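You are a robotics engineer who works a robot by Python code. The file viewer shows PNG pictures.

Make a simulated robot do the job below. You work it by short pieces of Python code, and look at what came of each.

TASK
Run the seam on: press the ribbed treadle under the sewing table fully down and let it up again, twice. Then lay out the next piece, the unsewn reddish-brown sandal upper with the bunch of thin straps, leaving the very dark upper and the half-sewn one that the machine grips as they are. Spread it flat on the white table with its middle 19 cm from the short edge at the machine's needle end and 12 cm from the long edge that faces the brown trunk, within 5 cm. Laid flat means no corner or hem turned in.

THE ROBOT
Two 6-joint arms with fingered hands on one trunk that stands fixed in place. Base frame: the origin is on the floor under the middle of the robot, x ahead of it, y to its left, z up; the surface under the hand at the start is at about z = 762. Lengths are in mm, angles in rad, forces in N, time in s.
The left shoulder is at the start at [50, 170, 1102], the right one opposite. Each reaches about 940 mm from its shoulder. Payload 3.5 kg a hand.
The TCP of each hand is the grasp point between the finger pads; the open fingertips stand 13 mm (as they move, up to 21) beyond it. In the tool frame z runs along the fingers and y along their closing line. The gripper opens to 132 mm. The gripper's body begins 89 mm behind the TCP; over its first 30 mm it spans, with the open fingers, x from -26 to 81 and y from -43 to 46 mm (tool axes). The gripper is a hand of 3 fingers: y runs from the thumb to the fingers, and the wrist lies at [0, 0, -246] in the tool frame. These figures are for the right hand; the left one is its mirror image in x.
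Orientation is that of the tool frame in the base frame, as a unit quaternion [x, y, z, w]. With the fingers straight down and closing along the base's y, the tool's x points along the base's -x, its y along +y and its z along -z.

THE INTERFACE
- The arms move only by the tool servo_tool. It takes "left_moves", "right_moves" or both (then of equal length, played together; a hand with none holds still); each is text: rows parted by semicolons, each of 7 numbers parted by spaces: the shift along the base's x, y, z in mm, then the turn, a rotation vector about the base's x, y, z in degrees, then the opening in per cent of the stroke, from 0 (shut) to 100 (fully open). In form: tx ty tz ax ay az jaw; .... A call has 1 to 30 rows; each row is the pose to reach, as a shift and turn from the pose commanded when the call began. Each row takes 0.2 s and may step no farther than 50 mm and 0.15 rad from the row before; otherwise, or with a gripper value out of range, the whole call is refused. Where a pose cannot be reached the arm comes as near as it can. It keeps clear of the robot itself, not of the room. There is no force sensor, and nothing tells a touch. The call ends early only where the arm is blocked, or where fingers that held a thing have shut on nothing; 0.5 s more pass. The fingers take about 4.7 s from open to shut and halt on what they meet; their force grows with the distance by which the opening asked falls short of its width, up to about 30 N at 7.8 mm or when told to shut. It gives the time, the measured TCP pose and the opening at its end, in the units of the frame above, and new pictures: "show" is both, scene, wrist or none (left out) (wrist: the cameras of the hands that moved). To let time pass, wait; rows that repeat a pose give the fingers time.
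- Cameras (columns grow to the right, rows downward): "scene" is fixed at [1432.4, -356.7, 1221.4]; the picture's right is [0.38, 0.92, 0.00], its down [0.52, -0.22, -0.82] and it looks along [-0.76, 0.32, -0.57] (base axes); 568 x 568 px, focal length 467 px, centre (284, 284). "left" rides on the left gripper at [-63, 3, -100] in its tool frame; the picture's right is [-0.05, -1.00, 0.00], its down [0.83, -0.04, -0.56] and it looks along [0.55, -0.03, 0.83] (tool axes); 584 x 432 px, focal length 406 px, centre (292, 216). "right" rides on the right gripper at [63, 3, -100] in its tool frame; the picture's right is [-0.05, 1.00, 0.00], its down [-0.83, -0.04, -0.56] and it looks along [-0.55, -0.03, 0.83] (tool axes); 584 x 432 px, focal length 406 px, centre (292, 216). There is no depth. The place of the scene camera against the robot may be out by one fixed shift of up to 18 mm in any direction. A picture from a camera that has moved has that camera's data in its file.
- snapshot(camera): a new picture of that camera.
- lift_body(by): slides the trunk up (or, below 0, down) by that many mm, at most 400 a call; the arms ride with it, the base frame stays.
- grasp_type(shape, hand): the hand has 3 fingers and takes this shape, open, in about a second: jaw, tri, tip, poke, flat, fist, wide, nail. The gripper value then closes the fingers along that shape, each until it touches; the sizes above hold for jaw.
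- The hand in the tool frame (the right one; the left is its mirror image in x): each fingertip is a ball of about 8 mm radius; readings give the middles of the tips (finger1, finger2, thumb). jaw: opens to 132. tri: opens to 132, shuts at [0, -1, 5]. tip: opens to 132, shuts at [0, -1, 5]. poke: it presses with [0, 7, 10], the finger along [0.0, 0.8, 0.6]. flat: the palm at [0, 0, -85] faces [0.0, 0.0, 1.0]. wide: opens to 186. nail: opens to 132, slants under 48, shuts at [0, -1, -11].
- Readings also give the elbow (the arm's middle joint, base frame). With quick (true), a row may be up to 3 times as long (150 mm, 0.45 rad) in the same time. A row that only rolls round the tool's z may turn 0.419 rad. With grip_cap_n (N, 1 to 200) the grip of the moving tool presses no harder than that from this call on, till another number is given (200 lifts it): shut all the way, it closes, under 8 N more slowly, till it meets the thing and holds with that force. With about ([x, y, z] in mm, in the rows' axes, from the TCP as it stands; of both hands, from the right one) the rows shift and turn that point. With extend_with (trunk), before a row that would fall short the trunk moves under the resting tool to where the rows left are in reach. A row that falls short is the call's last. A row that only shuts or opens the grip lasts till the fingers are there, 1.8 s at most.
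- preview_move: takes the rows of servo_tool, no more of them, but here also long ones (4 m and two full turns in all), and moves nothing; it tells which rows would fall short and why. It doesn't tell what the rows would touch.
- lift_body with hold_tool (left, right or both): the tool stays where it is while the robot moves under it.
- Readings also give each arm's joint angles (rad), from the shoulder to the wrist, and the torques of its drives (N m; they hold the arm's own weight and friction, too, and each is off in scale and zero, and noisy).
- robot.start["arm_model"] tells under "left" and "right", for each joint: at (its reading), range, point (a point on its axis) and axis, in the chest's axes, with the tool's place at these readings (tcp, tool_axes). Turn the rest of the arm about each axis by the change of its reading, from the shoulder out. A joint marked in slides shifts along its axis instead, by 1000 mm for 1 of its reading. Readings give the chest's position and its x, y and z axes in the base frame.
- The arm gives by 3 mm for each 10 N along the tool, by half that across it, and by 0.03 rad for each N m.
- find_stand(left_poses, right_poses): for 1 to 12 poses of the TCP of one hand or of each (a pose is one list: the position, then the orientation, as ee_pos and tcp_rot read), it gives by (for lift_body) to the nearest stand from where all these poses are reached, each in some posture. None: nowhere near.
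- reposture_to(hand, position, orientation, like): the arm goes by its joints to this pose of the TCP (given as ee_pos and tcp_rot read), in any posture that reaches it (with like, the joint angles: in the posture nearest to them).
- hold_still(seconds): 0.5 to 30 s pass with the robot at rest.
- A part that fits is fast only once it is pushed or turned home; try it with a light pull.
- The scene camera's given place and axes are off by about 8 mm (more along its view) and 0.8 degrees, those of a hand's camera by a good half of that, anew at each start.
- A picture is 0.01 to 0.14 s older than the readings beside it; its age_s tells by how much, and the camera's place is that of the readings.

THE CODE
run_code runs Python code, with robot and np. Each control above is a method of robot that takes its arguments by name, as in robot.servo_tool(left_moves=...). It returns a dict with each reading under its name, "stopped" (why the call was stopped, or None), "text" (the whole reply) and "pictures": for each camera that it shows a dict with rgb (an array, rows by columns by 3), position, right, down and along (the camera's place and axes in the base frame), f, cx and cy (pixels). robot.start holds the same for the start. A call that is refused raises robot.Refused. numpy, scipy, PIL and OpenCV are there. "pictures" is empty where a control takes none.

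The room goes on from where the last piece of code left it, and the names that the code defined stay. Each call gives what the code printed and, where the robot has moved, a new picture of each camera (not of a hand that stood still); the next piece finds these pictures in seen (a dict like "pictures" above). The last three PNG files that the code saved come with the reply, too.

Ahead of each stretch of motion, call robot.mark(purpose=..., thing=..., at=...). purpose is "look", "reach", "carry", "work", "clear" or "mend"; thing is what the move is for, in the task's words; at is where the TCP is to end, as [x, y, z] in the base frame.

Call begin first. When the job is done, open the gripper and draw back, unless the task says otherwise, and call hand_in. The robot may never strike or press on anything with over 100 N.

Request:
begin()

```text
The code runs in /workdir/runs/start0.
clock: 0.0
left_ee_pos: [643.2, 186.4, 1009.8]
left_tcp_rot: [0.0, 1.0, 0.001, 0.001]
left_width: 131.8
left_shape: jaw
left_fingertips: [[-11.7, 74.5, 5.2], [11.9, 74.4, 5.5], [0.2, -74.6, 3.2]]
left_joint angles: [0.03, 1.822, 0.0, 0.192, -0.002, -1.822, 1.539]
left_joint torques: [0.85, 18.52, 1.0, 5.77, -0.11, 0.06, -0.08]
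left_elbow: [543.2, 181.7, 1231.2]
right_ee_pos: [544.3, -389.7, 980.6]
right_tcp_rot: [0.0, 1.0, 0.0, 0.0]
right_width: 131.8
right_shape: jaw
right_fingertips: [[12.5, 73.3, 5.7], [-11.5, 74.2, 4.9], [-0.2, -75.3, 3.5]]
right_joint angles: [0.419, 1.796, 0.0, 0.134, 0.0, -1.796, -1.99]
right_joint torques: [-0.51, 14.66, -0.3, 5.36, -0.17, -0.08, 0.01]
right_elbow: [456.2, -352.7, 1203.3]
trunk travel left (down, up): [-587.0, 123.0]
chest position: [0.4, -0.1, 1104.0]
chest axes: [[1.0, -0.0002, -0.0001], [0.0002, 1.0, 0.0001], [0.0001, -0.0001, 1.0]]
at 0 s; pictures: scene, right, left
```

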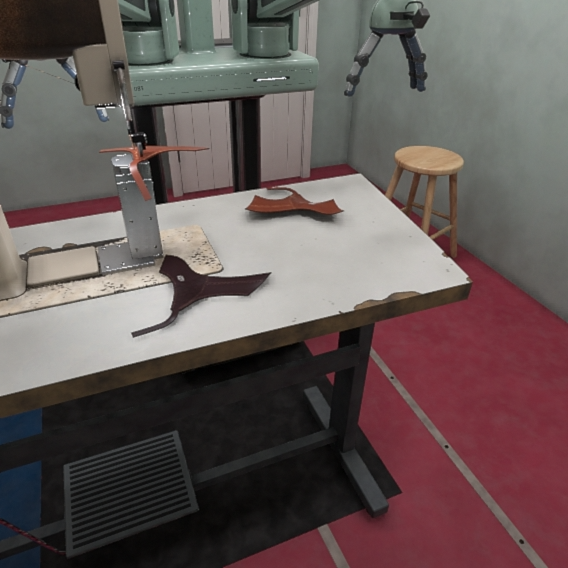

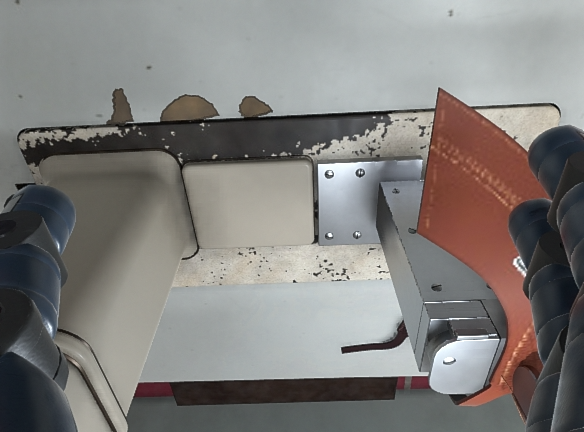

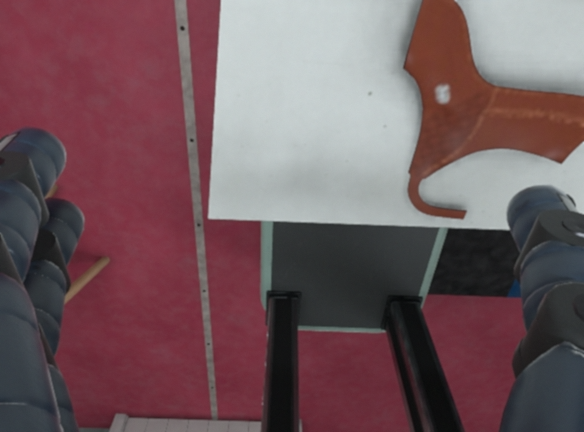

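```python
from PIL import Image
import cv2, json
S=robot.start
print(S.keys())
for k,p in S['pictures'].items():
    print(k,{a:(np.round(b,4).tolist() if a!='rgb' else b.shape) for a,b in p.items()})
    Image.fromarray(p['rgb']).resize((p['rgb'].shape[1]*2,p['rgb'].shape[0]*2),Image.LANCZOS).save(f's0_{k}.png')
print(S['arm_model'])
print(S['text'])
```

```text
dict_keys(['stopped', 'text', 'clock', 'left_ee_pos', 'left_tcp_rot', 'left_width', 'left_shape', 'left_fingertips', 'left_joint angles', 'left_joint torques', 'left_elbow', 'right_ee_pos', 'right_tcp_rot', 'right_width', 'right_shape', 'right_fingertips', 'right_joint angles', 'right_joint torques', 'right_elbow', 'trunk travel left (down, up)', 'chest position', 'chest axes', 'pictures', 'arm_model'])
scene {'position': [1432.4, -356.7, 1221.4], 'right': [0.384, 0.9233, 0.0], 'down': [0.5235, -0.2177, -0.8238], 'along': [-0.7606, 0.3163, -0.5669], 'f': 466.6, 'cx': 284.0, 'cy': 284.0, 'age_s': 0.027, 'rgb': (568, 568, 3)}
right {'position': [480.8, -386.7, 1081.5], 'right': [0.0513, 0.9987, 0.0003], 'down': [0.8312, -0.0429, 0.5545], 'along': [0.5537, -0.0282, -0.8322], 'f': 406.0, 'cx': 292.0, 'cy': 216.0, 'age_s': 0.04, 'rgb': (432, 584, 3)}
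left {'position': [705.8, 190.6, 1110.9], 'right': [0.0512, -0.9987, 0.0001], 'down': [-0.8314, -0.0426, 0.554], 'along': [-0.5533, -0.0284, -0.8325], 'f': 406.0, 'cx': 292.0, 'cy': 216.0, 'age_s': 0.046, 'rgb': (432, 584, 3)}
{'left': {'at': [0.03037, 1.823, 0.00017, 0.19251, -0.0014, -1.82125, 1.54008], 'range': [[-1.8675, 1.8675], [0.66323, 2.40855], [0.0, 0.0], [0.0, 0.27925], [-2.86234, 2.86234], [-2.00713, 2.00713], [-3.00197, 3.00197]], 'point': [[49.9, 170.1, -131.5], [49.9, 170.1, -1.5], [340.2, 179.0, 73.4], [546.0, 185.3, 126.4], [546.0, 185.3, 126.4], [642.8, 188.2, 151.4], [642.9, 188.3, 86.4]], 'axis': [[-0.0001, 0.0001, 1.0], [0.0305, -0.9995, 0.0001], [0.0, 0.0, 0.0], [0.9679, 0.0295, 0.2496], [-0.9679, -0.0295, -0.2496], [0.0308, -0.9995, -0.0012], [-0.0017, -0.0013, 1.0]], 'slides': [False, False, False, True, False, False, False], 'tcp': [643.2, 188.5, -95.0], 'tool_axes': [[-1.0, 0.0, -0.0017], [0.0, 1.0, 0.0013], [0.0017, 0.0013, -1.0]]}, 'right': {'at': [0.41888, 1.79612, 0.0, 0.13456, 0.0, -1.79612, -1.9895], 'range': [[-1.8675, 1.8675], [0.66323, 2.40855], [0.0, 0.0], [0.0, 0.27925], [-2.86234, 2.86234], [-2.00713, 2.00713], [-3.00197, 3.00197]], 'point': [[49.9, -169.9, -131.5], [49.9, -169.9, -1.5], [317.0, -288.8, 65.6], [454.7, -350.1, 100.1], [454.7, -350.1, 100.1], [543.7, -389.7, 122.5], [543.7, -389.8, 57.5]], 'axis': [[0.0001, -0.0001, -1.0], [-0.4067, -0.9135, 0.0001], [0.0, 0.0, 0.0], [0.8904, -0.3964, 0.2235], [0.8904, -0.3964, 0.2235], [-0.4068, -0.9135, 0.0001], [0.0001, -0.0002, -1.0]], 'slides': [False, False, False, True, False, False, False], 'tcp': [543.7, -389.8, -123.9], 'tool_axes': [[-1.0, 0.0002, -0.0001], [0.0002, 1.0, -0.0002], [0.0001, -0.0002, -1.0]]}}
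clock: 0.0
left_ee_pos: [643.2, 186.4, 1009.8]
left_tcp_rot: [0.0, 1.0, 0.001, 0.001]
left_width: 131.8
left_shape: jaw
left_fingertips: [[-11.7, 74.5, 5.2], [11.9, 74.4, 5.5], [0.2, -74.6, 3.2]]
left_joint angles: [0.03, 1.822, 0.0, 0.192, -0.002, -1.822, 1.539]
left_joint torques: [0.85, 18.52, 1.0, 5.77, -0.11, 0.06, -0.08]
left_elbow: [543.2, 181.7, 1231.2]
right_ee_pos: [544.3, -389.7, 980.6]
right_tcp_rot: [0.0, 1.0, 0.0, 0.0]
right_width: 131.8
right_shape: jaw
right_fingertips: [[12.5, 73.3, 5.7], [-11.5, 74.2, 4.9], [-0.2, -75.3, 3.5]]
right_joint angles: [0.419, 1.796, 0.0, 0.134, 0.0, -1.796, -1.99]
right_joint torques: [-0.51, 14.66, -0.3, 5.36, -0.17, -0.08, 0.01]
right_elbow: [456.2, -352.7, 1203.3]
trunk travel left (down, up): [-587.0, 123.0]
chest position: [0.4, -0.1, 1104.0]
chest axes: [[1.0, -0.0002, -0.0001], [0.0002, 1.0, 0.0001], [0.0001, -0.0001, 1.0]]
at 0 s; pictures: s0_scene.png, s0_right.png, s0_left.png
```

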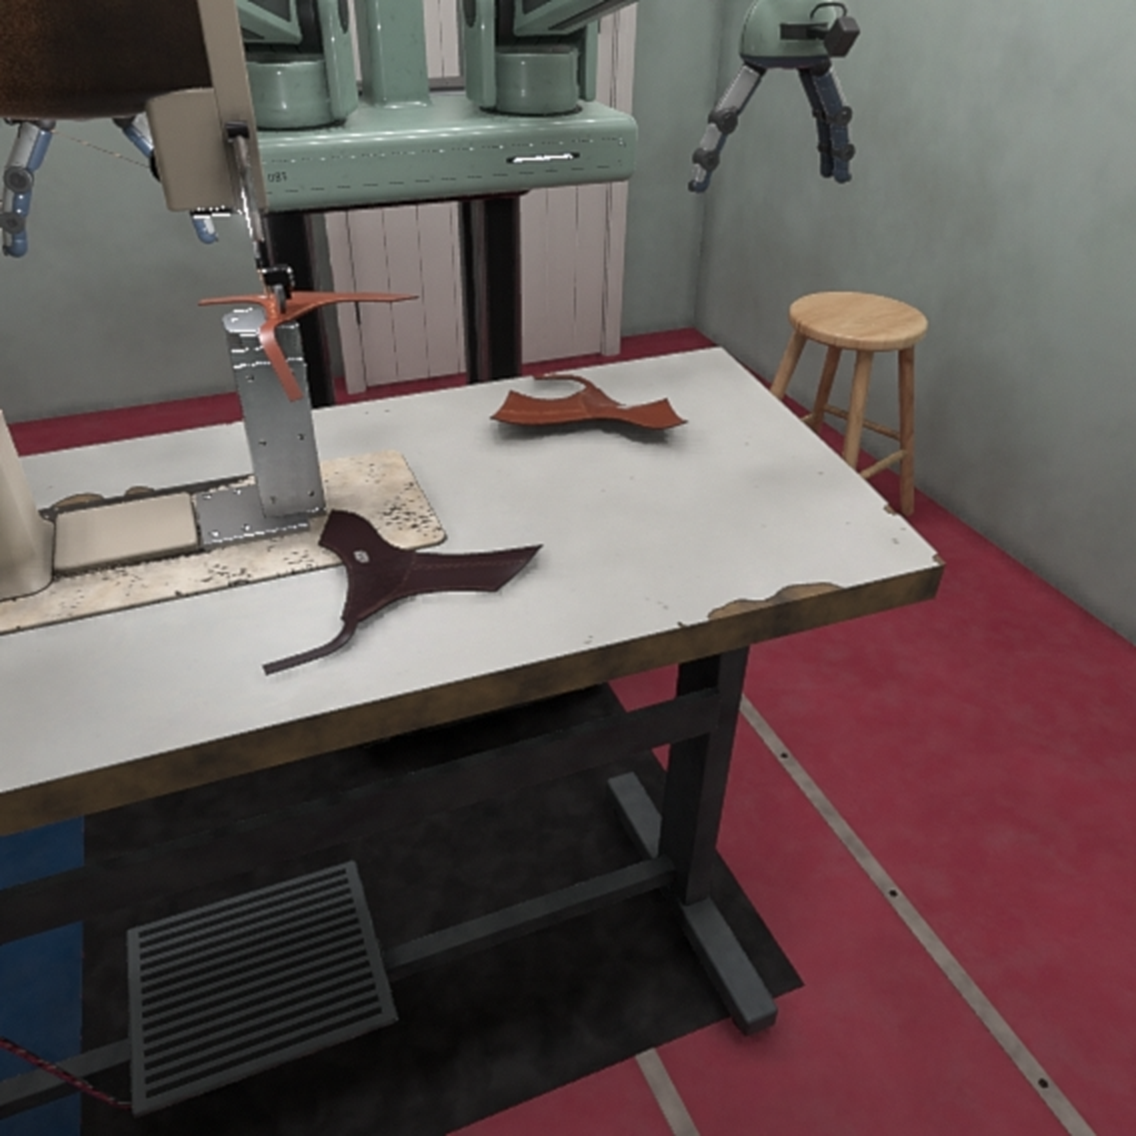

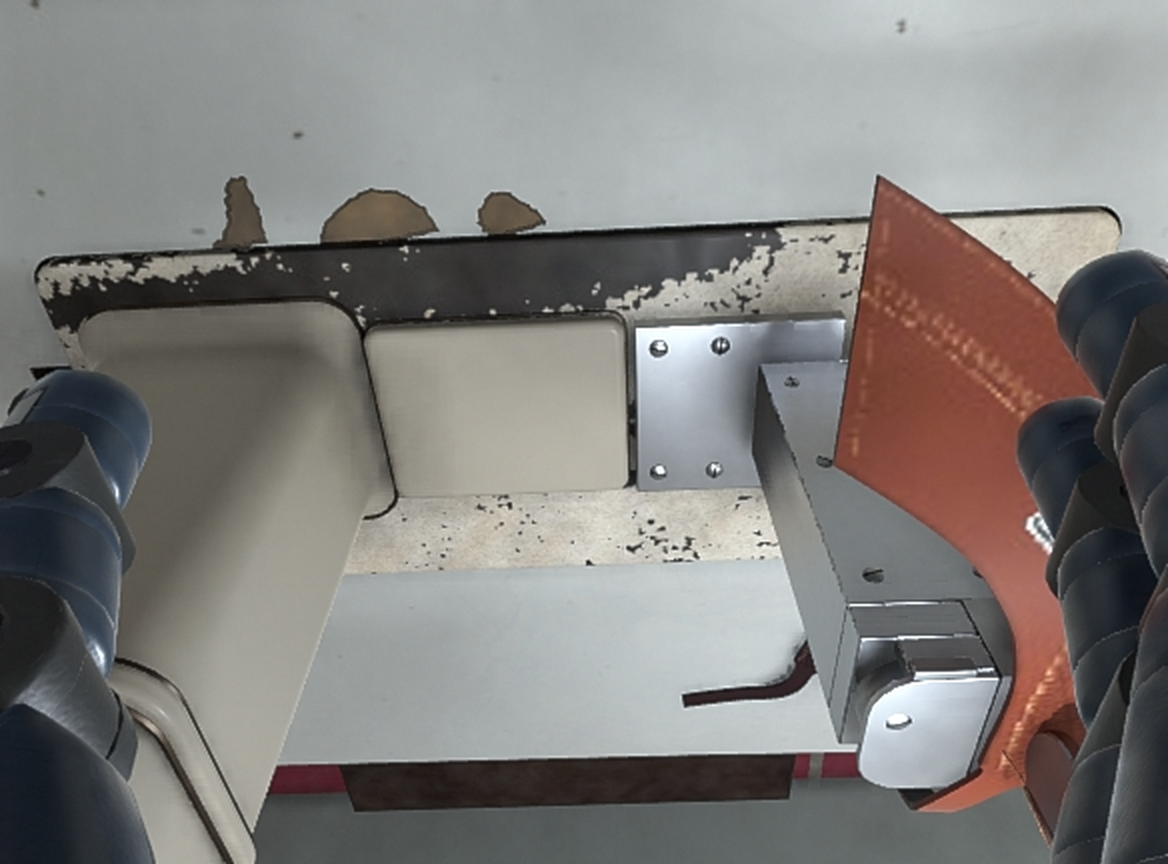

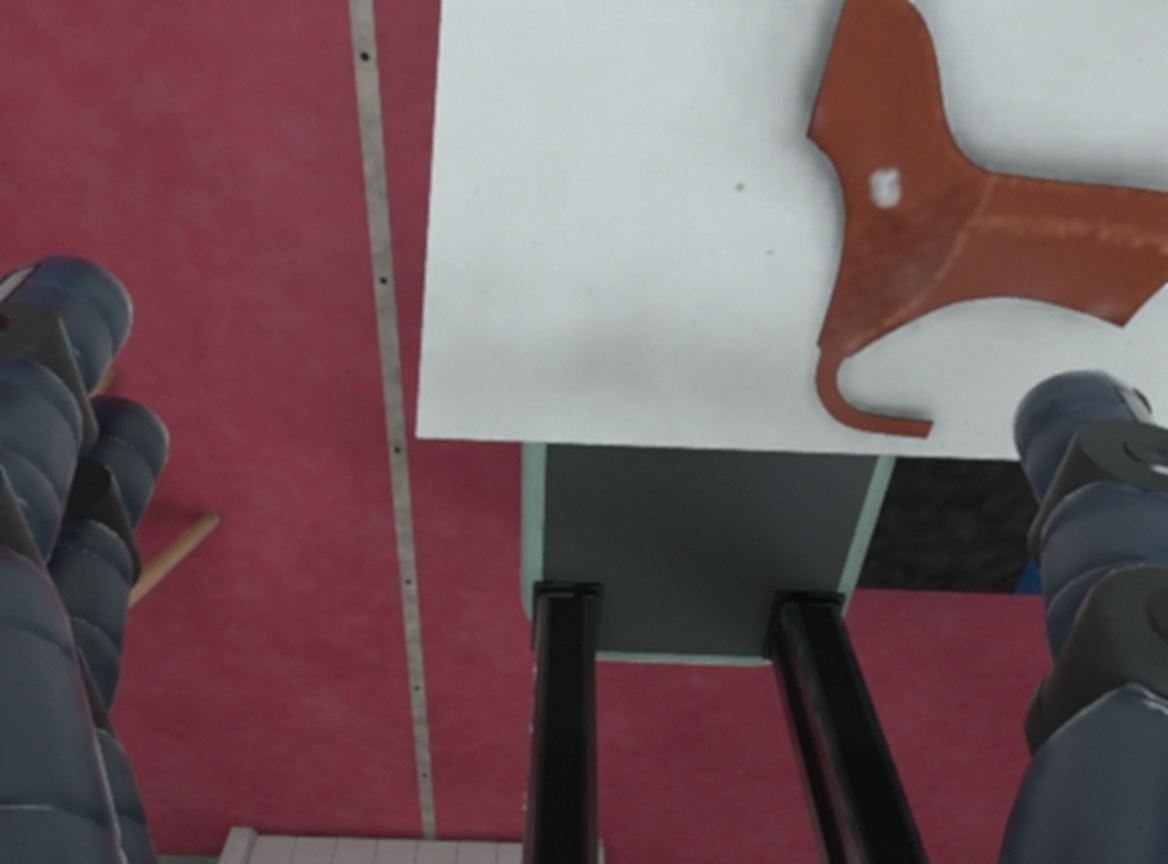

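```python
def ray(p,u,v):
    d=np.array(p['along'])+np.array(p['right'])*(u-p['cx'])/p['f']+np.array(p['down'])*(v-p['cy'])/p['f']
    return np.array(p['position'],float),d/np.linalg.norm(d)
def onz(p,u,v,z):
    o,d=ray(p,u,v); return o+d*(z-o[2])/d[2]
def proj(p,X):
    r=np.array(X,float)-np.array(p['position']); a=r@np.array(p['along'])
    return np.array([p['cx']+p['f']*(r@np.array(p['right']))/a,p['cy']+p['f']*(r@np.array(p['down']))/a]).T
def tri(*obs):
    A=np.zeros((3,3));b=np.zeros(3);rs=[]
    for p,u,v in obs:
        o,d=ray(p,u,v);M=np.eye(3)-np.outer(d,d);A+=M;b+=M@o;rs.append((o,M))
    X=np.linalg.solve(A,b);return X,[float(np.linalg.norm(M@(X-o))) for o,M in rs]
np.set_printoptions(precision=1,suppress=True)
sc,L0,R0=S['pictures']['scene'],S['pictures']['left'],S['pictures']['right']
for n,(u,v) in dict(nearL=(722,348),farL=(943,563),far_e=(0,793),near_e=(22,457),dark=(400,570),tipA=(490,419),tipB=(688,422),strap=(535,377)).items():
    print(n,onz(sc,u/2,v/2,762))
for n,(u,v) in dict(nearL=(417,437),Ledge=(441,0),near_e=(1020,460),strap=(932,428),logo=(885,187)).items():
    print('L',n,onz(L0,u/2,v/2,762))
for n,(u,v) in dict(far1=(275,765),far2=(855,752),darkstrap=(683,701),bed=(1115,210)).items():
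    print('R',n,onz(R0,u/2,v/2,762))
print(tri((sc,361,174),(L0,208.5,218.5)))
print(tri((sc,132,334),(R0,341.5,350.5)))
for z in (60,100,140,180,220):
    print(z,[onz(sc,u/2,v/2,z) for u,v in [(128,930),(354,861),(398,1017),(133,1112)]])
for n,(u,v) in dict(foot_front=(762,1030),foot_front2=(747,1036),foot3=(776,1022),mat=(803,986),footback=(620,790)).items():
    print(n,onz(sc,u/2,v/2,0),onz(sc,u/2,v/2,30))
def crop(p,box,s,name,gamma=1.0):
    im=Image.fromarray(p['rgb']).crop(box); im=im.resize((int(im.width*s),int(im.height*s)),Image.BICUBIC)
    a=np.array(im)/255.; Image.fromarray((a**gamma*255).astype(np.uint8)).save(name)
crop(sc,(0,300,420,568),3,'c1.png',0.5)
crop(sc,(220,160,380,240),7,'c2.png')
```

```text
nearL [420.8 284.3 762. ]
farL [934.9 205.6 762. ]
far_e [ 911.4 -535.6  762. ]
near_e [ 406.1 -550.7  762. ]
dark [ 763.  -235.8  762. ]
tipA [507.7 -67.7 762. ]
tipB [600.6 135.3 762. ]
strap [415.9  21.9 762. ]
L nearL [466.4 265.  762. ]
L Ledge [668.7 243.3 762. ]
L near_e [467.9 -52.2 762. ]
L strap [485.5   0.  762. ]
L logo [606.9  56.  762. ]
R far1 [ 943.  -611.6  762. ]
R far2 [ 948.6 -236.6  762. ]
R darkstrap [ 892.4 -347.6  762. ]
R bed [ 597.7 -179.9  762. ]
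(array([476.9, 255.8, 784.3]), [6.202210593873354, 6.202210593873387])
(array([ 870.9, -355.8,  778.6]), [6.1711459441468, 6.171145944146698])
60 [array([ 464.7, -623.3,   60. ]), array([ 469.7, -305.7,   60. ]), array([ 734.7, -304.4,   60. ]), array([ 728.7, -624. ,   60. ])]
100 [array([ 498.1, -614.1,  100. ]), array([ 502.9, -307.5,  100. ]), array([ 758.7, -306.2,  100. ]), array([ 753. , -614.8,  100. ])]
140 [array([ 531.4, -604.9,  140. ]), array([ 536. , -309.3,  140. ]), array([ 782.8, -308. ,  140. ]), array([ 777.2, -605.6,  140. ])]
180 [array([ 564.7, -595.7,  180. ]), array([ 569.2, -311. ,  180. ]), array([ 806.8, -309.8,  180. ]), array([ 801.4, -596.4,  180. ])]
220 [array([ 598.1, -586.6,  220. ]), array([ 602.3, -312.8,  220. ]), array([ 830.8, -311.6,  220. ]), array([ 825.7, -587.2,  220. ])]
foot_front [904.1 145.1   0. ] [917.1 132.8  30. ]
foot_front2 [903.5 122.2  -0. ] [916.5 110.4  30. ]
foot3 [901.9 168.6   0. ] [914.9 155.7  30. ]
mat [872.  232.3   0. ] [885.8 217.8  30. ]
footback [448.3 149.2   0. ] [472.5 136.7  30. ]
at 0 s; pictures: c1.png, c2.png
```

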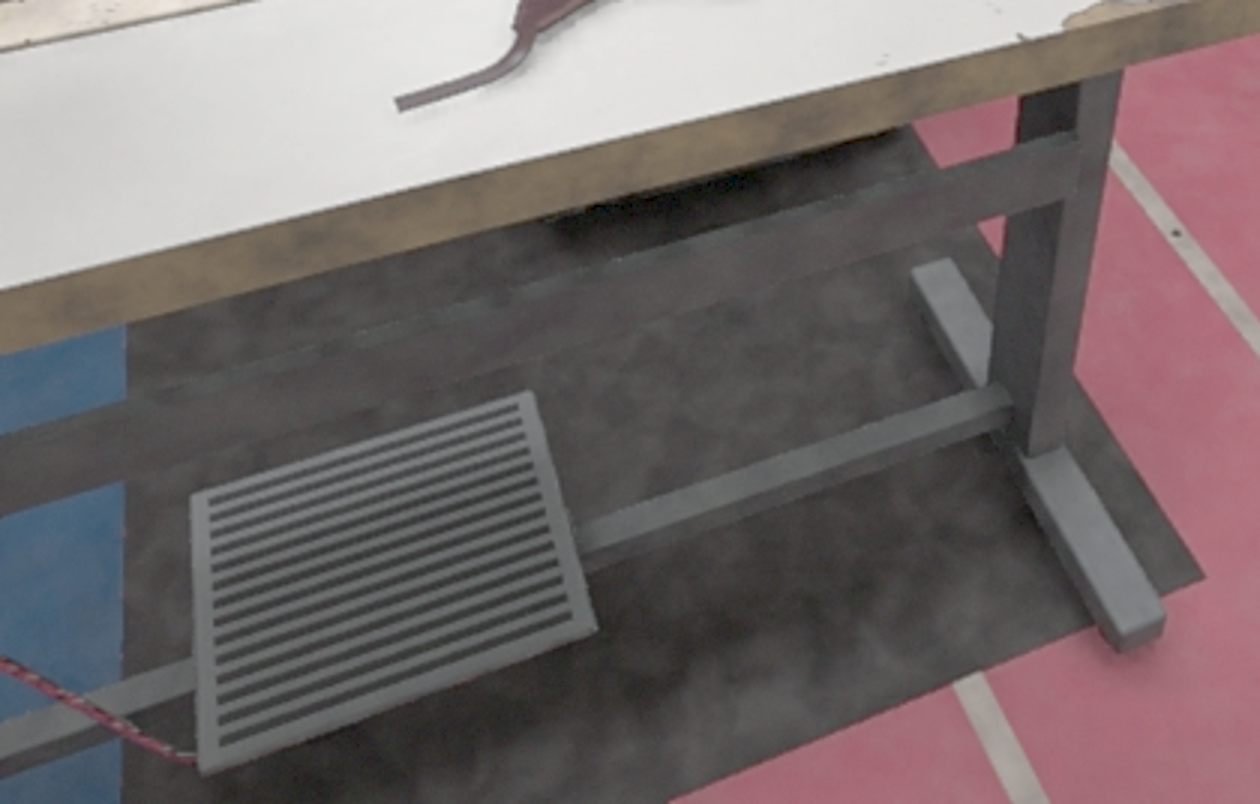

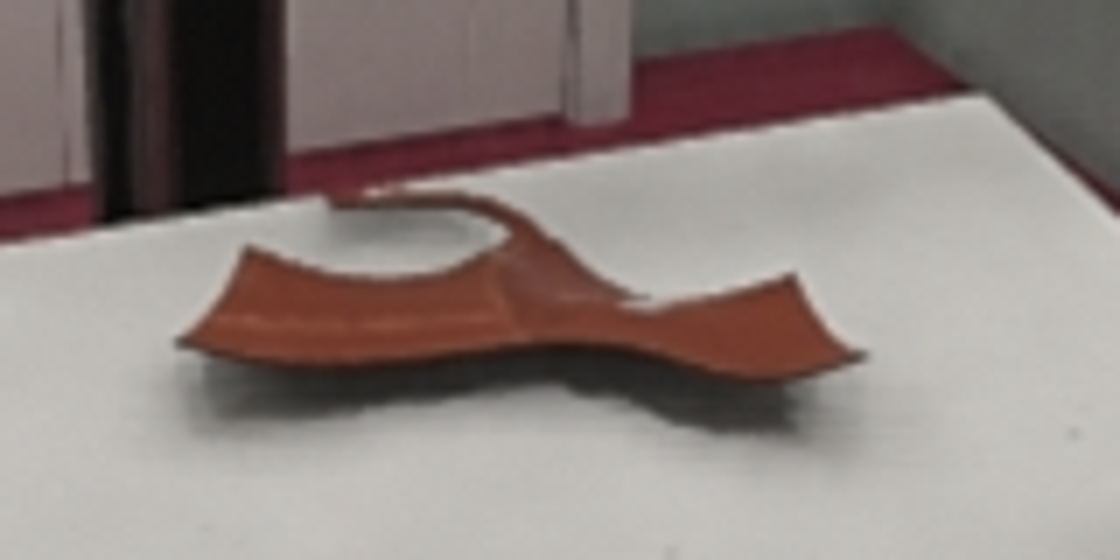

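```python
from scipy.spatial.transform import Rotation as Rot
def tips(r,h):
    return np.array(r[h+'_ee_pos'])+Rot.from_quat(r[h+'_tcp_rot']).apply(np.array(r[h+'_fingertips']))
for h in ('left','right'):
    print(tips(S,h),proj(sc,tips(S,h)))
def grid(p,box,s,name,gamma=1.0,pts=None,step=10):
    im=Image.fromarray(p['rgb']).crop(box); im=im.resize((int(im.width*s),int(im.height*s)),Image.BICUBIC)
    a=((np.array(im)/255.)**gamma*255).astype(np.uint8).copy()
    for u in range((box[0]//step+1)*step,box[2],step):
        x=int((u-box[0])*s); cv2.line(a,(x,0),(x,8),(255,255,0),1); cv2.putText(a,str(u),(x-12,20),0,0.35,(255,255,0),1)
    for v in range((box[1]//step+1)*step,box[3],step):
        y=int((v-box[1])*s); cv2.line(a,(0,y),(8,y),(255,255,0),1); cv2.putText(a,str(v),(10,y+4),0,0.35,(255,255,0),1)
    if pts is not None:
        for u,v in np.atleast_2d(pts): cv2.circle(a,(int((u-box[0])*s),int((v-box[1])*s)),3,(0,255,0),-1)
    Image.fromarray(a).save(name)
grid(sc,(330,0,450,110),8,'c1.png',0.7,proj(sc,tips(S,'left')))
grid(sc,(0,40,130,150),8,'c2.png',0.7,proj(sc,tips(S,'right')))
grid(sc,(280,300,420,530),5,'c3.png',0.5)
```

```text
[[ 654.9  260.9 1004.8]
 [ 631.3  260.8 1004.4]
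 [ 643.   111.8 1006.5]] [[423.4  97.8]
 [416.1  95.3]
 [353.4 102.7]]
[[ 531.8 -316.4  974.9]
 [ 555.8 -315.5  975.7]
 [ 544.5 -465.   977.1]] [[112.1 129.6]
 [113.9 132.8]
 [ 20.1 140.4]]
at 0 s; pictures: c1.png, c2.png, c3.png
```

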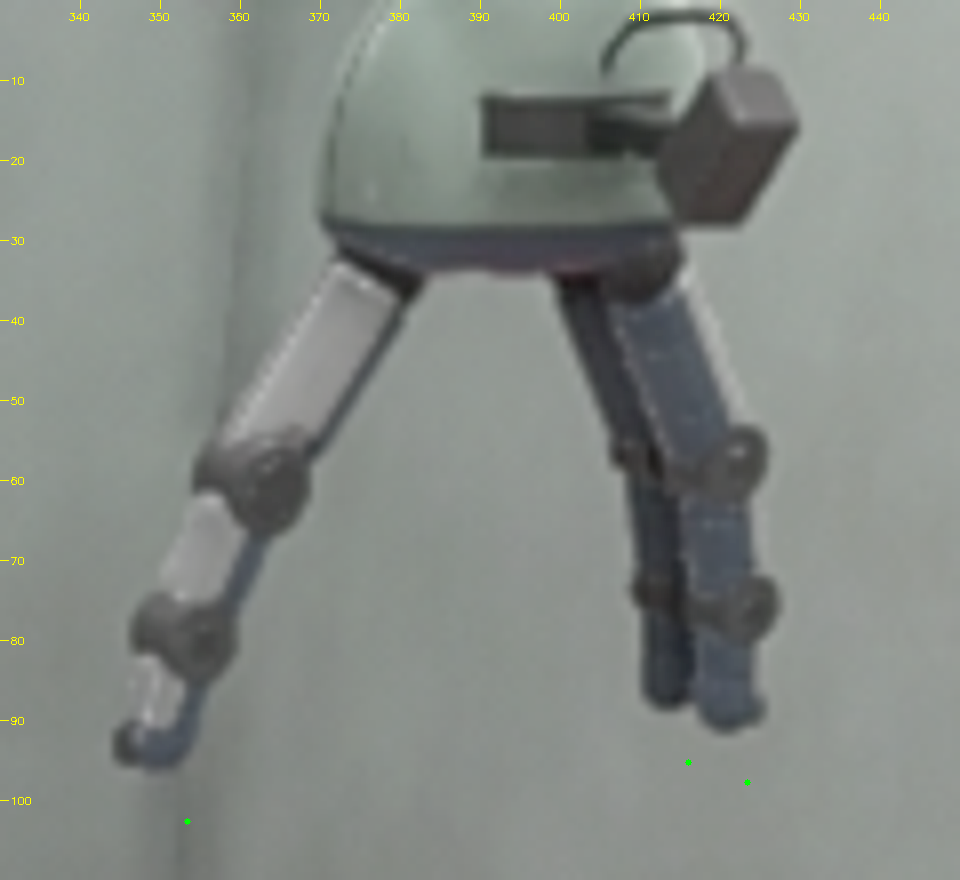

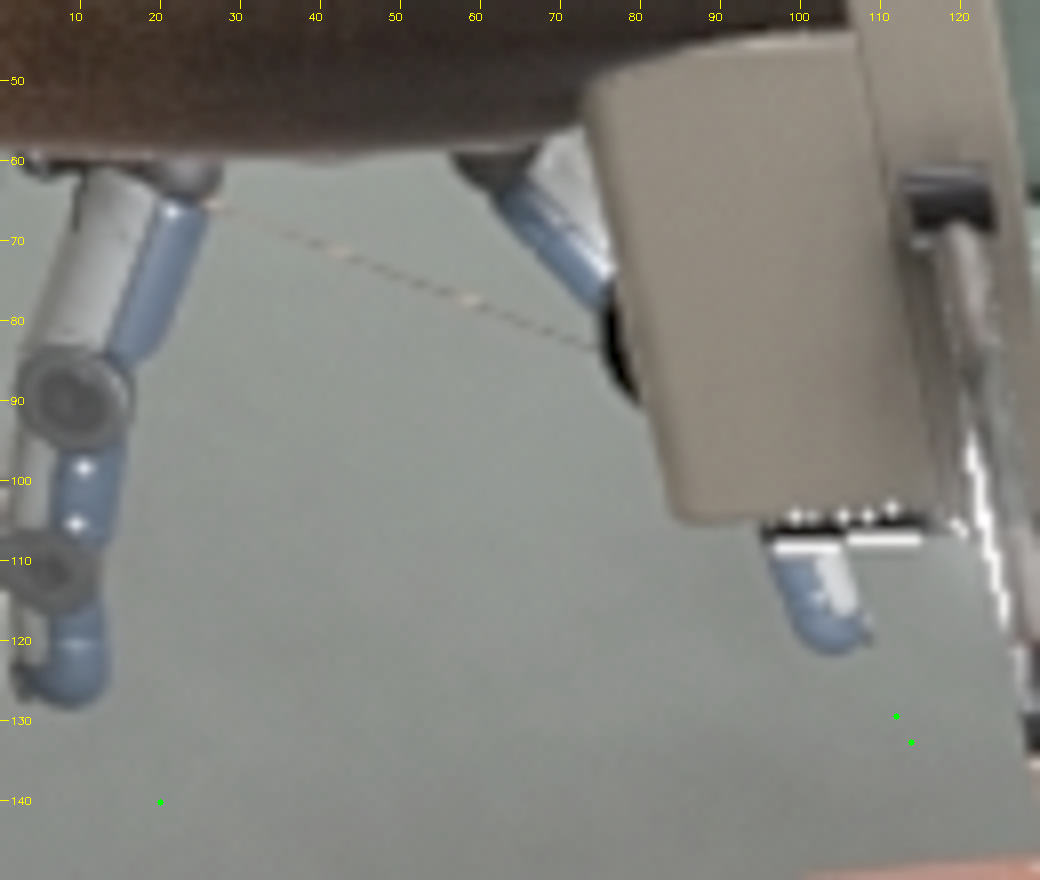

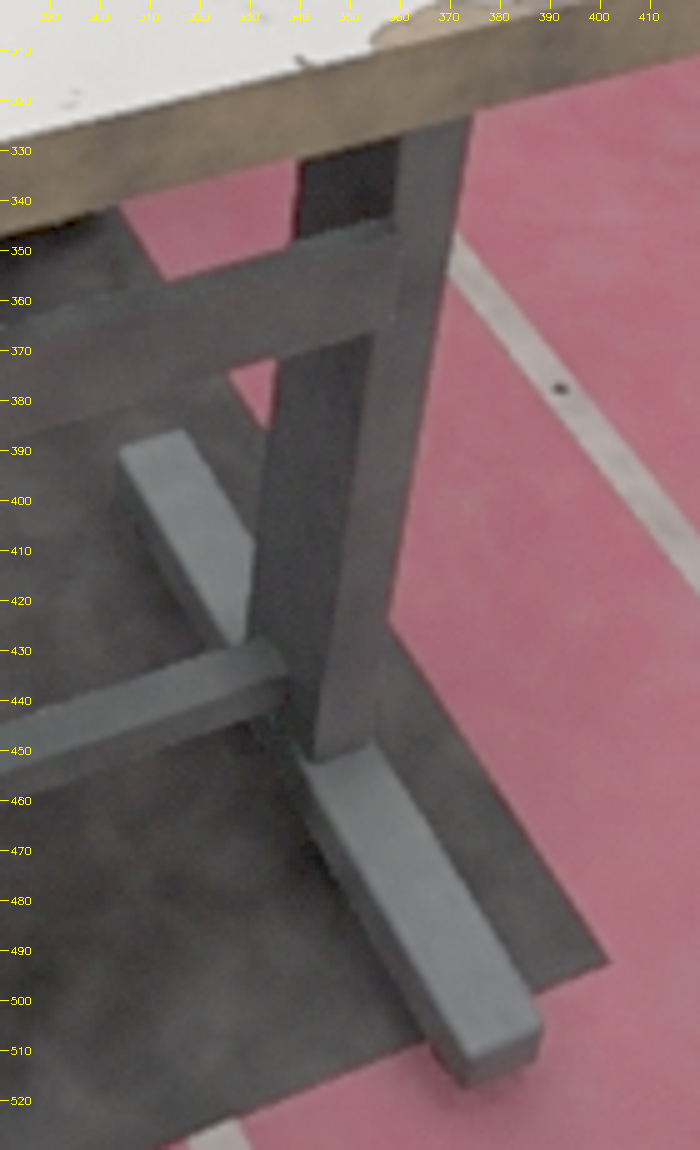

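```python
from scipy.optimize import least_squares
def adj(p,x):
    q=dict(p);R=Rot.from_rotvec(x[3:6])
    q['position']=np.array(p['position'])+x[:3]
    for k in('right','down','along'): q[k]=R.apply(np.array(p[k],float))
    return q
tl,tr=tips(S,'left'),tips(S,'right')
known=[(tl[0],(420.5,88)),(tl[1],(413.3,85.5)),(tl[2],(350,92.5)),(tr[2],(9,124)),(tr[1],(104,117.5))]
pairs=[((361,174),L0,(208.5,218.5),762),((132.5,334.5),R0,(341.5,350.5),765)]
def res(x):
    q=adj(sc,x);r=[]
    for X,uv in known: r+=list((proj(q,X)-uv)/0.8)
    for uv,p,w,z in pairs: r+=list((proj(q,onz(p,*w,z))-uv)/2.0)
    return np.r_[r,x[:3]/12,x[3:6]/0.012]
o=least_squares(res,np.zeros(6),x_scale=[1,1,1,.001,.001,.001]);print(o.x[:3],np.degrees(o.x[3:]),o.fun)
xs=o.x;sc1=adj(sc,xs)
for n,(u,v) in dict(nearL=(722,348),farL=(943,563),far_e=(0,793),near_e=(22,457),dark=(400,570),tipA=(490,419),tipB=(688,422),strap=(535,377),darktip=(542,546),darktip2=(497,590)).items():
    print(n,onz(sc1,u/2,v/2,762))
for z in (60,100,140,180):
    print(z,[onz(sc1,u/2,v/2,z) for u,v in [(128,930),(354,861),(398,1017),(133,1112)]])
for n,(u,v) in dict(ffb=(373.5,517.5),fft=(375,511),fft2=(388.5,505),fbt=(304,390),fbt2=(316.5,386),legf=(343,452.5),legf2=(355,448),legb=(329,428),mat=(402,492.5)).items():
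    print(n,[onz(sc1,u,v,z) for z in (0,20,40,50,60)])
grid(sc,(50,415,215,568),7,'c1.png',0.5)
grid(sc,(80,230,240,345),7,'c2.png',0.9)
```

```text
[ -0.1  10.7 -13.8] [ 0.6 -0.8  0.2] [ 0.3  0.2  0.1  0.3 -0.6 -0.9 -0.7 -0.1  1.1  0.7 -0.7 -0.2  0.1 -0.1
 -0.   0.9 -1.2  0.8 -1.1  0.3]
nearL [470.2 266.6 762. ]
farL [954.9 200.7 762. ]
far_e [ 943.2 -513.8  762. ]
near_e [ 476.8 -527.2  762. ]
dark [ 799.5 -228.8  762. ]
tipA [558.9 -70.4 762. ]
tipB [640.7 126.  762. ]
strap [472.  14. 762.]
darktip [ 808.4 -106.6  762. ]
darktip2 [ 854.8 -163.2  762. ]
60 [array([ 505.4, -598.1,   60. ]), array([ 506.5, -288.4,   60. ]), array([ 763.4, -285.9,   60. ]), array([ 760.7, -598.6,   60. ])]
100 [array([ 537.7, -589.3,  100. ]), array([ 538.8, -290.4,  100. ]), array([ 786.8, -288. ,  100. ]), array([ 784.1, -589.8,  100. ])]
140 [array([ 570. , -580.5,  140. ]), array([ 571. , -292.4,  140. ]), array([ 810.1, -290.1,  140. ]), array([ 807.5, -581. ,  140. ])]
180 [array([ 602.3, -571.7,  180. ]), array([ 603.3, -294.4,  180. ]), array([ 833.4, -292.2,  180. ]), array([ 831. , -572.2,  180. ])]
ffb [array([923.7, 137.4,   0. ]), array([932.2, 129.4,  20. ]), array([940.6, 121.4,  40. ]), array([944.8, 117.4,  50. ]), array([949. , 113.4,  60. ])]
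fft [array([910. , 150.4,  -0. ]), array([918.6, 142.2,  20. ]), array([927.3, 133.9,  40. ]), array([931.6, 129.8,  50. ]), array([935.9, 125.7,  60. ])]
fft2 [array([909.2, 193.1,   0. ]), array([917.8, 184.2,  20. ]), array([926.5, 175.3,  40. ]), array([930.8, 170.8,  50. ]), array([935.2, 166.3,  60. ])]
fbt [array([452.6, 149.5,   0. ]), array([468.8, 141.3,  20. ]), array([485. , 133.1,  40. ]), array([493.1, 129. ,  50. ]), array([501.3, 124.9,  60. ])]
fbt2 [array([451.9, 197. ,   0. ]), array([468.2, 188. ,  20. ]), array([484.4, 179. ,  40. ]), array([492.5, 174.5,  50. ]), array([500.6, 170. ,  60. ])]
legf [array([719.1, 156.5,   0. ]), array([730.9, 148.2,  20. ]), array([742.7, 139.8,  40. ]), array([748.6, 135.7,  50. ]), array([754.5, 131.5,  60. ])]
legf2 [array([718.7, 197.5,   0. ]), array([730.5, 188.5,  20. ]), array([742.3, 179.5,  40. ]), array([748.2, 175. ,  50. ]), array([754.1, 170.5,  60. ])]
legb [array([624.4, 157.7,   0. ]), array([637.8, 149.4,  20. ]), array([651.2, 141. ,  40. ]), array([657.9, 136.9,  50. ]), array([664.6, 132.7,  60. ])]
mat [array([892.4, 247.7,   0. ]), array([901.3, 237.8,  20. ]), array([910.3, 228. ,  40. ]), array([914.7, 223.1,  50. ]), array([919.2, 218.2,  60. ])]
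at 0 s; pictures: c1.png, c2.png
```

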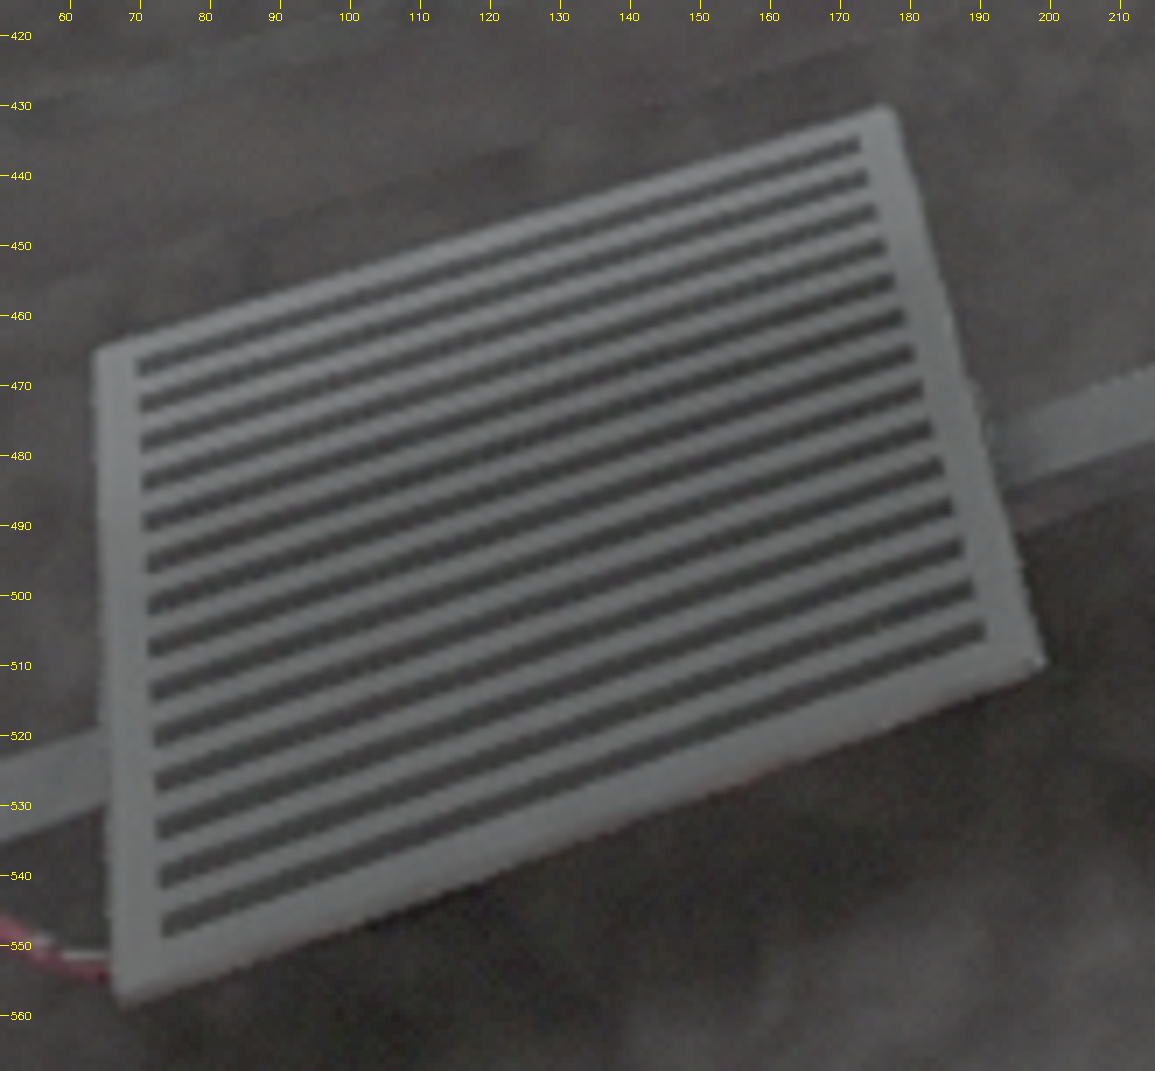

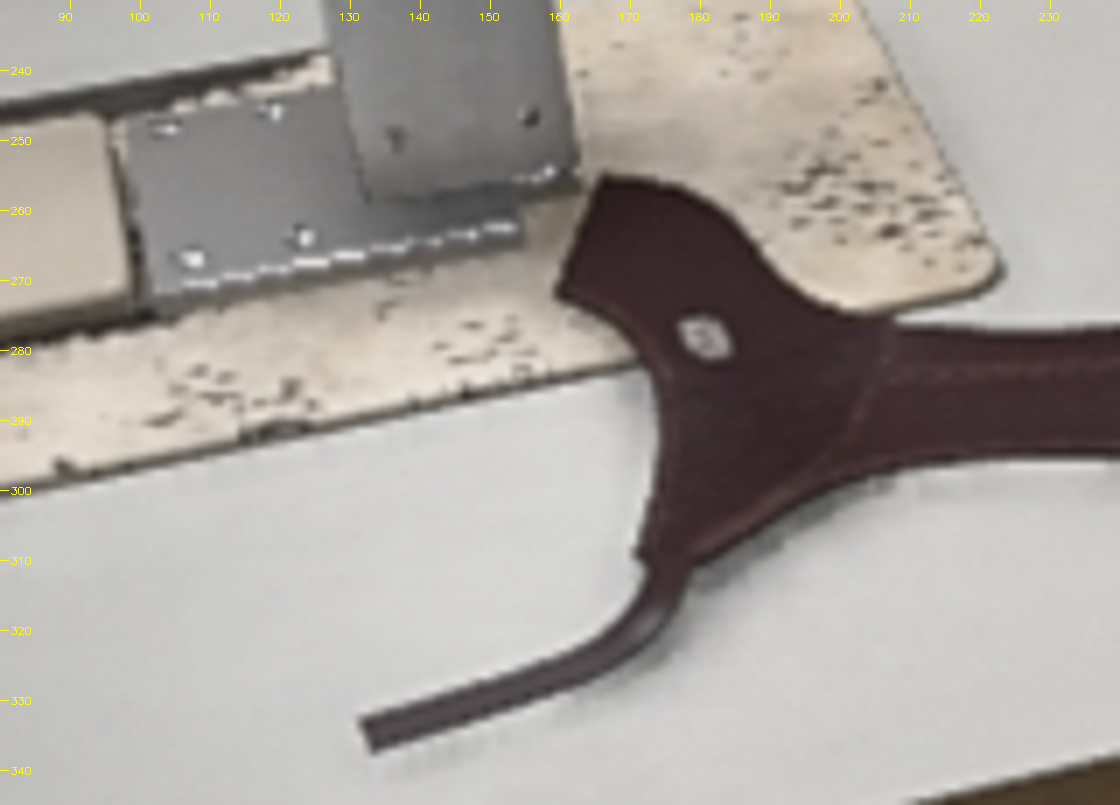

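```python
def onax(p,u,v,ax,val):
    o,d=ray(p,u,v); return o+d*(val-o[ax])/d[ax]
for n,(u,v) in dict(low_tb=(332,428),low_tf=(337,434.5),low_bf=(336.5,442),up_tb=(357,343.5),up_tf=(359,346),up_bf=(357,366)).items():
    print(n,onax(sc1,u,v,1,140))
print('table bottom',onax(sc1,469,298,0,955))
c=[(63.5,465),(177.5,429.8),(198.5,506.5),(66,555)]
for zn,zf in [(100,100),(120,120),(130,130),(140,140),(120,150),(150,120),(170,130),(100,160)]:
    P=[onz(sc1,*c[0],zn),onz(sc1,*c[1],zn),onz(sc1,*c[2],zf),onz(sc1,*c[3],zf)]
    print(zn,zf,P)
print('stool',[onz(sc1,429,157,z) for z in (450,550,600)],onz(sc1,453,257,0),onz(L0,107,260,0))
print('robot base',onz(L0,262,222,200),onz(L0,445,230,200),onz(L0,262,305,200))
print('body',onax(sc1,317,63,0,130),onax(sc1,317,88,0,130))
grid(sc,(100,0,340,120),5,'c1.png',0.8)
grid(sc,(0,380,200,568),5,'c2.png',0.5)
```

```text
low_tb [669.5 140.   62.4]
low_tf [700.2 140.   69.6]
low_bf [702.5 140.   37.5]
up_tb [736.3 140.  456.1]
up_tf [745.8 140.  456.2]
up_bf [749.4 140.  393.6]
table bottom [955.  206.3 725.7]
100 100 [array([ 537.2, -590.5,  100. ]), array([ 536.9, -288.5,  100. ]), array([ 781.3, -287.9,  100. ]), array([ 781.4, -590.7,  100. ])]
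120 120 [array([ 553.4, -586.1,  120. ]), array([ 553.1, -289.6,  120. ]), array([ 793.1, -288.9,  120. ]), array([ 793.2, -586.3,  120. ])]
130 130 [array([ 561.5, -583.9,  130. ]), array([ 561.2, -290.1,  130. ]), array([ 799. , -289.5,  130. ]), array([ 799.1, -584.1,  130. ])]
140 140 [array([ 569.6, -581.7,  140. ]), array([ 569.2, -290.6,  140. ]), array([ 804.8, -290. ,  140. ]), array([ 804.9, -581.9,  140. ])]
120 150 [array([ 553.4, -586.1,  120. ]), array([ 553.1, -289.6,  120. ]), array([ 810.7, -290.5,  150. ]), array([ 810.8, -579.7,  150. ])]
150 120 [array([ 577.6, -579.5,  150. ]), array([ 577.3, -291.1,  150. ]), array([ 793.1, -288.9,  120. ]), array([ 793.2, -586.3,  120. ])]
170 130 [array([ 593.8, -575.1,  170. ]), array([ 593.5, -292.2,  170. ]), array([ 799. , -289.5,  130. ]), array([ 799.1, -584.1,  130. ])]
100 160 [array([ 537.2, -590.5,  100. ]), array([ 536.9, -288.5,  100. ]), array([ 816.6, -291. ,  160. ]), array([ 816.7, -577.5,  160. ])]
stool [array([-275.8, 1102.6,  450. ]), array([-50.3, 911.4, 550. ]), array([ 62.4, 815.8, 600. ])] [ -66.9 1196.5    0. ] [-253.   797.5    0. ]
robot base [ 76.6 240.1 200. ] [  75.6 -264.3  200. ] [-241.3  236.8  200. ]
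body [130.  295.  961.7] [130.  299.1 894.2]
at 0 s; pictures: c1.png, c2.png
```

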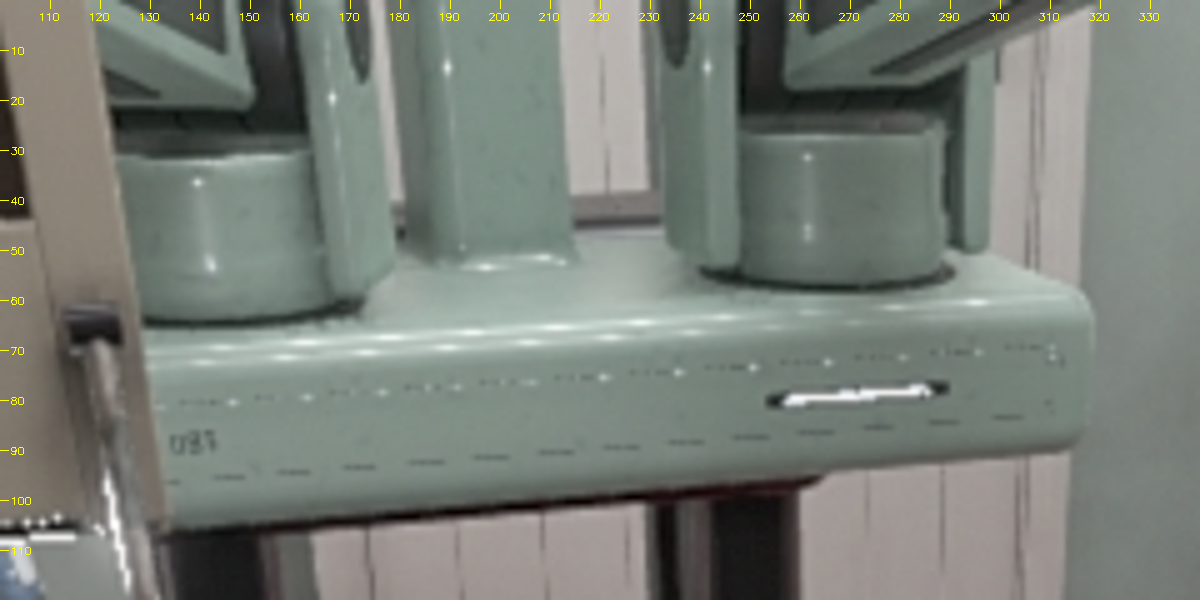

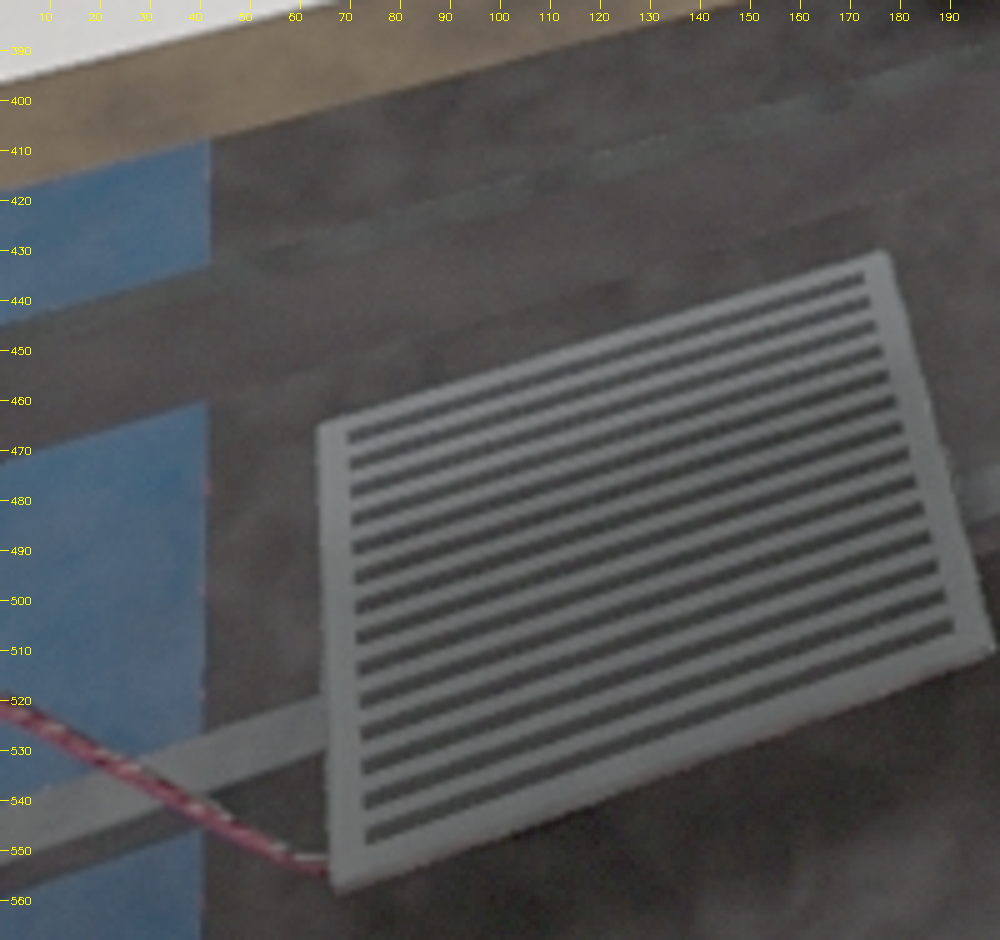

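```python
from scipy.interpolate import PchipInterpolator, CubicSpline
from scipy.spatial.transform import Slerp
DOWN=Rot.from_quat([0,1,0,0])
def RV(x,y,z): return Rot.from_rotvec(np.radians([x,y,z]))
cmd={h:[np.array(S[h+'_ee_pos'],float),Rot.from_quat(S[h+'_tcp_rot']),100.] for h in('left','right')}
def path(h,way,n,ease=True,knots=None):
    """way: list of (pos,Rot,jaw); smooth path from the commanded pose"""
    p0,R0_,j0=cmd[h]
    P=np.array([p0]+[w[0] for w in way],float);Rs=Rot.concatenate([R0_]+[w[1] for w in way]);J=np.array([j0]+[w[2] for w in way],float)
    d=[max(np.linalg.norm(P[i+1]-P[i]),300*(Rs[i+1]*Rs[i].inv()).magnitude(),1e-3) for i in range(len(way))]
    s=np.r_[0,np.cumsum(d)]/np.sum(d) if knots is None else np.array(knots,float)
    t=np.arange(1,n+1)/n
    if ease:
        a=0.25;v=1/(1-a)
        t=np.where(t<a,v*t*t/(2*a),np.where(t>1-a,1-v*(1-t)**2/(2*a),v*(t-a/2)))
    t=np.clip(t,0,s[-1])
    return PchipInterpolator(s,P)(t),Slerp(s,Rs)(t),np.interp(t,s,J)
def rows(h,pa):
    p0,R0_,_=cmd[h];P,Rs,J=pa
    return '; '.join(' '.join('%.2f'%x for x in [*(P[i]-p0),*np.degrees((Rs[i]*R0_.inv()).as_rotvec()),J[i]]) for i in range(len(P)))
def brief(r,hs=('left','right')):
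    print('t',r['clock'],'stopped:',r['stopped'],'chest',r['chest position'])
    for h in hs: print(h,r[h+'_ee_pos'],r[h+'_tcp_rot'],'w',r[h+'_width'],'cmd',cmd[h][0],'\n  q',r[h+'_joint angles'],'tau',r[h+'_joint torques'])
def go(pas,show='none',preview=False,**kw):
    a={h+'_moves':rows(h,pa) for h,pa in pas.items()}
    if preview:
        for h,pa in pas.items():
            P=np.vstack([cmd[h][0],pa[0]]);Rs=Rot.concatenate([cmd[h][1],pa[1]])
            print(h,'max step',np.linalg.norm(np.diff(P,axis=0),axis=1).max().round(1),(Rs[1:]*Rs[:-1].inv()).magnitude().max().round(3))
        r=robot.preview_move(**a);print(r['text']);return r
    r=robot.servo_tool(show=show,**a,**kw)
    for h,pa in pas.items():
        if r['stopped'] is None: cmd[h]=[np.array(pa[0][-1]),pa[1][-1],pa[2][-1]]
        else: cmd[h]=[np.array(r[h+'_ee_pos']),Rot.from_quat(r[h+'_tcp_rot']),pa[2][-1]]
    brief(r,list(pas))
    if r['stopped']: print(r['text'])
    return r
print(tri((sc1,100,151),(R0,417.5,231.5)),tri((sc1,100,151),(R0,439.5,88)),tri((sc1,121,160),(R0,449,360)))
m1={'right':path('right',[((470,-405,985),DOWN,100),((375,-470,945),DOWN,100),((340,-500,820),DOWN,100)],12),
    'left':path('left',[((620,90,895),RV(0,-25,0)*DOWN,100)],12)}
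print(m1['right'][0])
go(m1,preview=True)
```

```text
(array([ 591.6, -335.3,  932. ]), [0.033967393758727496, 0.03396739375856942]) (array([ 532.5, -331.7,  913.6]), [2.9059589585188963, 2.9059589585189145]) (array([ 673.8, -309.4,  940.7]), [1.1895654717928867, 1.1895654717930155])
[[ 537.9 -390.2  981.6]
 [ 518.9 -392.8  983.6]
 [ 488.9 -399.4  984.9]
 [ 455.7 -410.9  984. ]
 [ 422.3 -431.7  975.3]
 [ 392.9 -454.9  960.4]
 [ 373.2 -471.4  942.7]
 [ 359.2 -482.5  918. ]
 [ 347.7 -491.9  883.9]
 [ 341.7 -497.5  849.9]
 [ 340.1 -499.5  827.7]
 [ 340.  -500.   820. ]]
right max step 40.3 0.0
left max step 16.9 0.048
every row is in reach
left fingertips at the last pose, as now bent (base frame): [[633.0, 166.0, 895.0], [611.0, 166.0, 884.0], [622.0, 17.0, 890.0]]
right fingertips at the last pose, as now bent (base frame): [[328.0, -426.0, 814.0], [352.0, -426.0, 814.0], [340.0, -575.0, 815.0]]
at 0 s; pictures: scene
```

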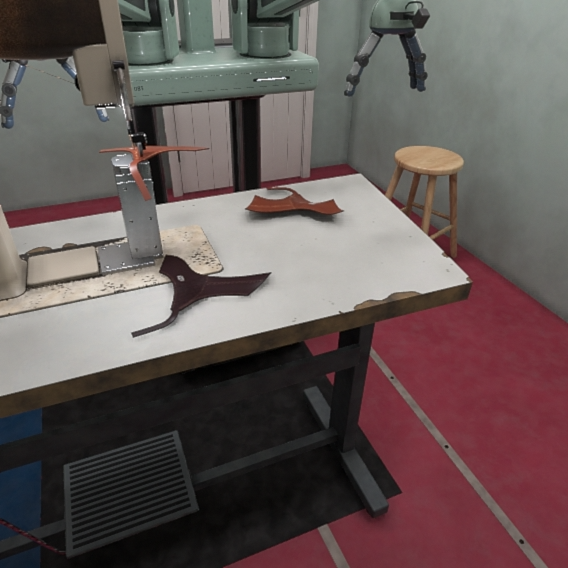

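```python
robot.mark(purpose='reach',thing='ribbed treadle under the sewing table',at=[340,-500,820])
r1=go(m1,show='both')
```

```text
t 3.8 stopped: None chest [0.2, -0.3, 1104.0]
right [340.3, -499.9, 819.6] [0.0, 1.0, 0.0, 0.0] w 131.8 cmd [ 340. -500.  820.] 
  q [0.848, 1.485, 0.0, 0.021, 0.0, -1.485, -2.419] tau [0.16, 12.46, 0.18, -4.39, -0.17, -0.12, -0.05]
left [620.3, 92.0, 895.0] [-0.002, 0.977, -0.001, 0.215] w 131.8 cmd [620.  90. 895.] 
  q [-0.166, 1.6, 0.0, 0.052, -0.075, -1.175, 1.752] tau [0.95, 14.94, 0.91, 0.92, -0.18, 0.72, -0.09]
at 4 s; pictures: scene, right, left
```

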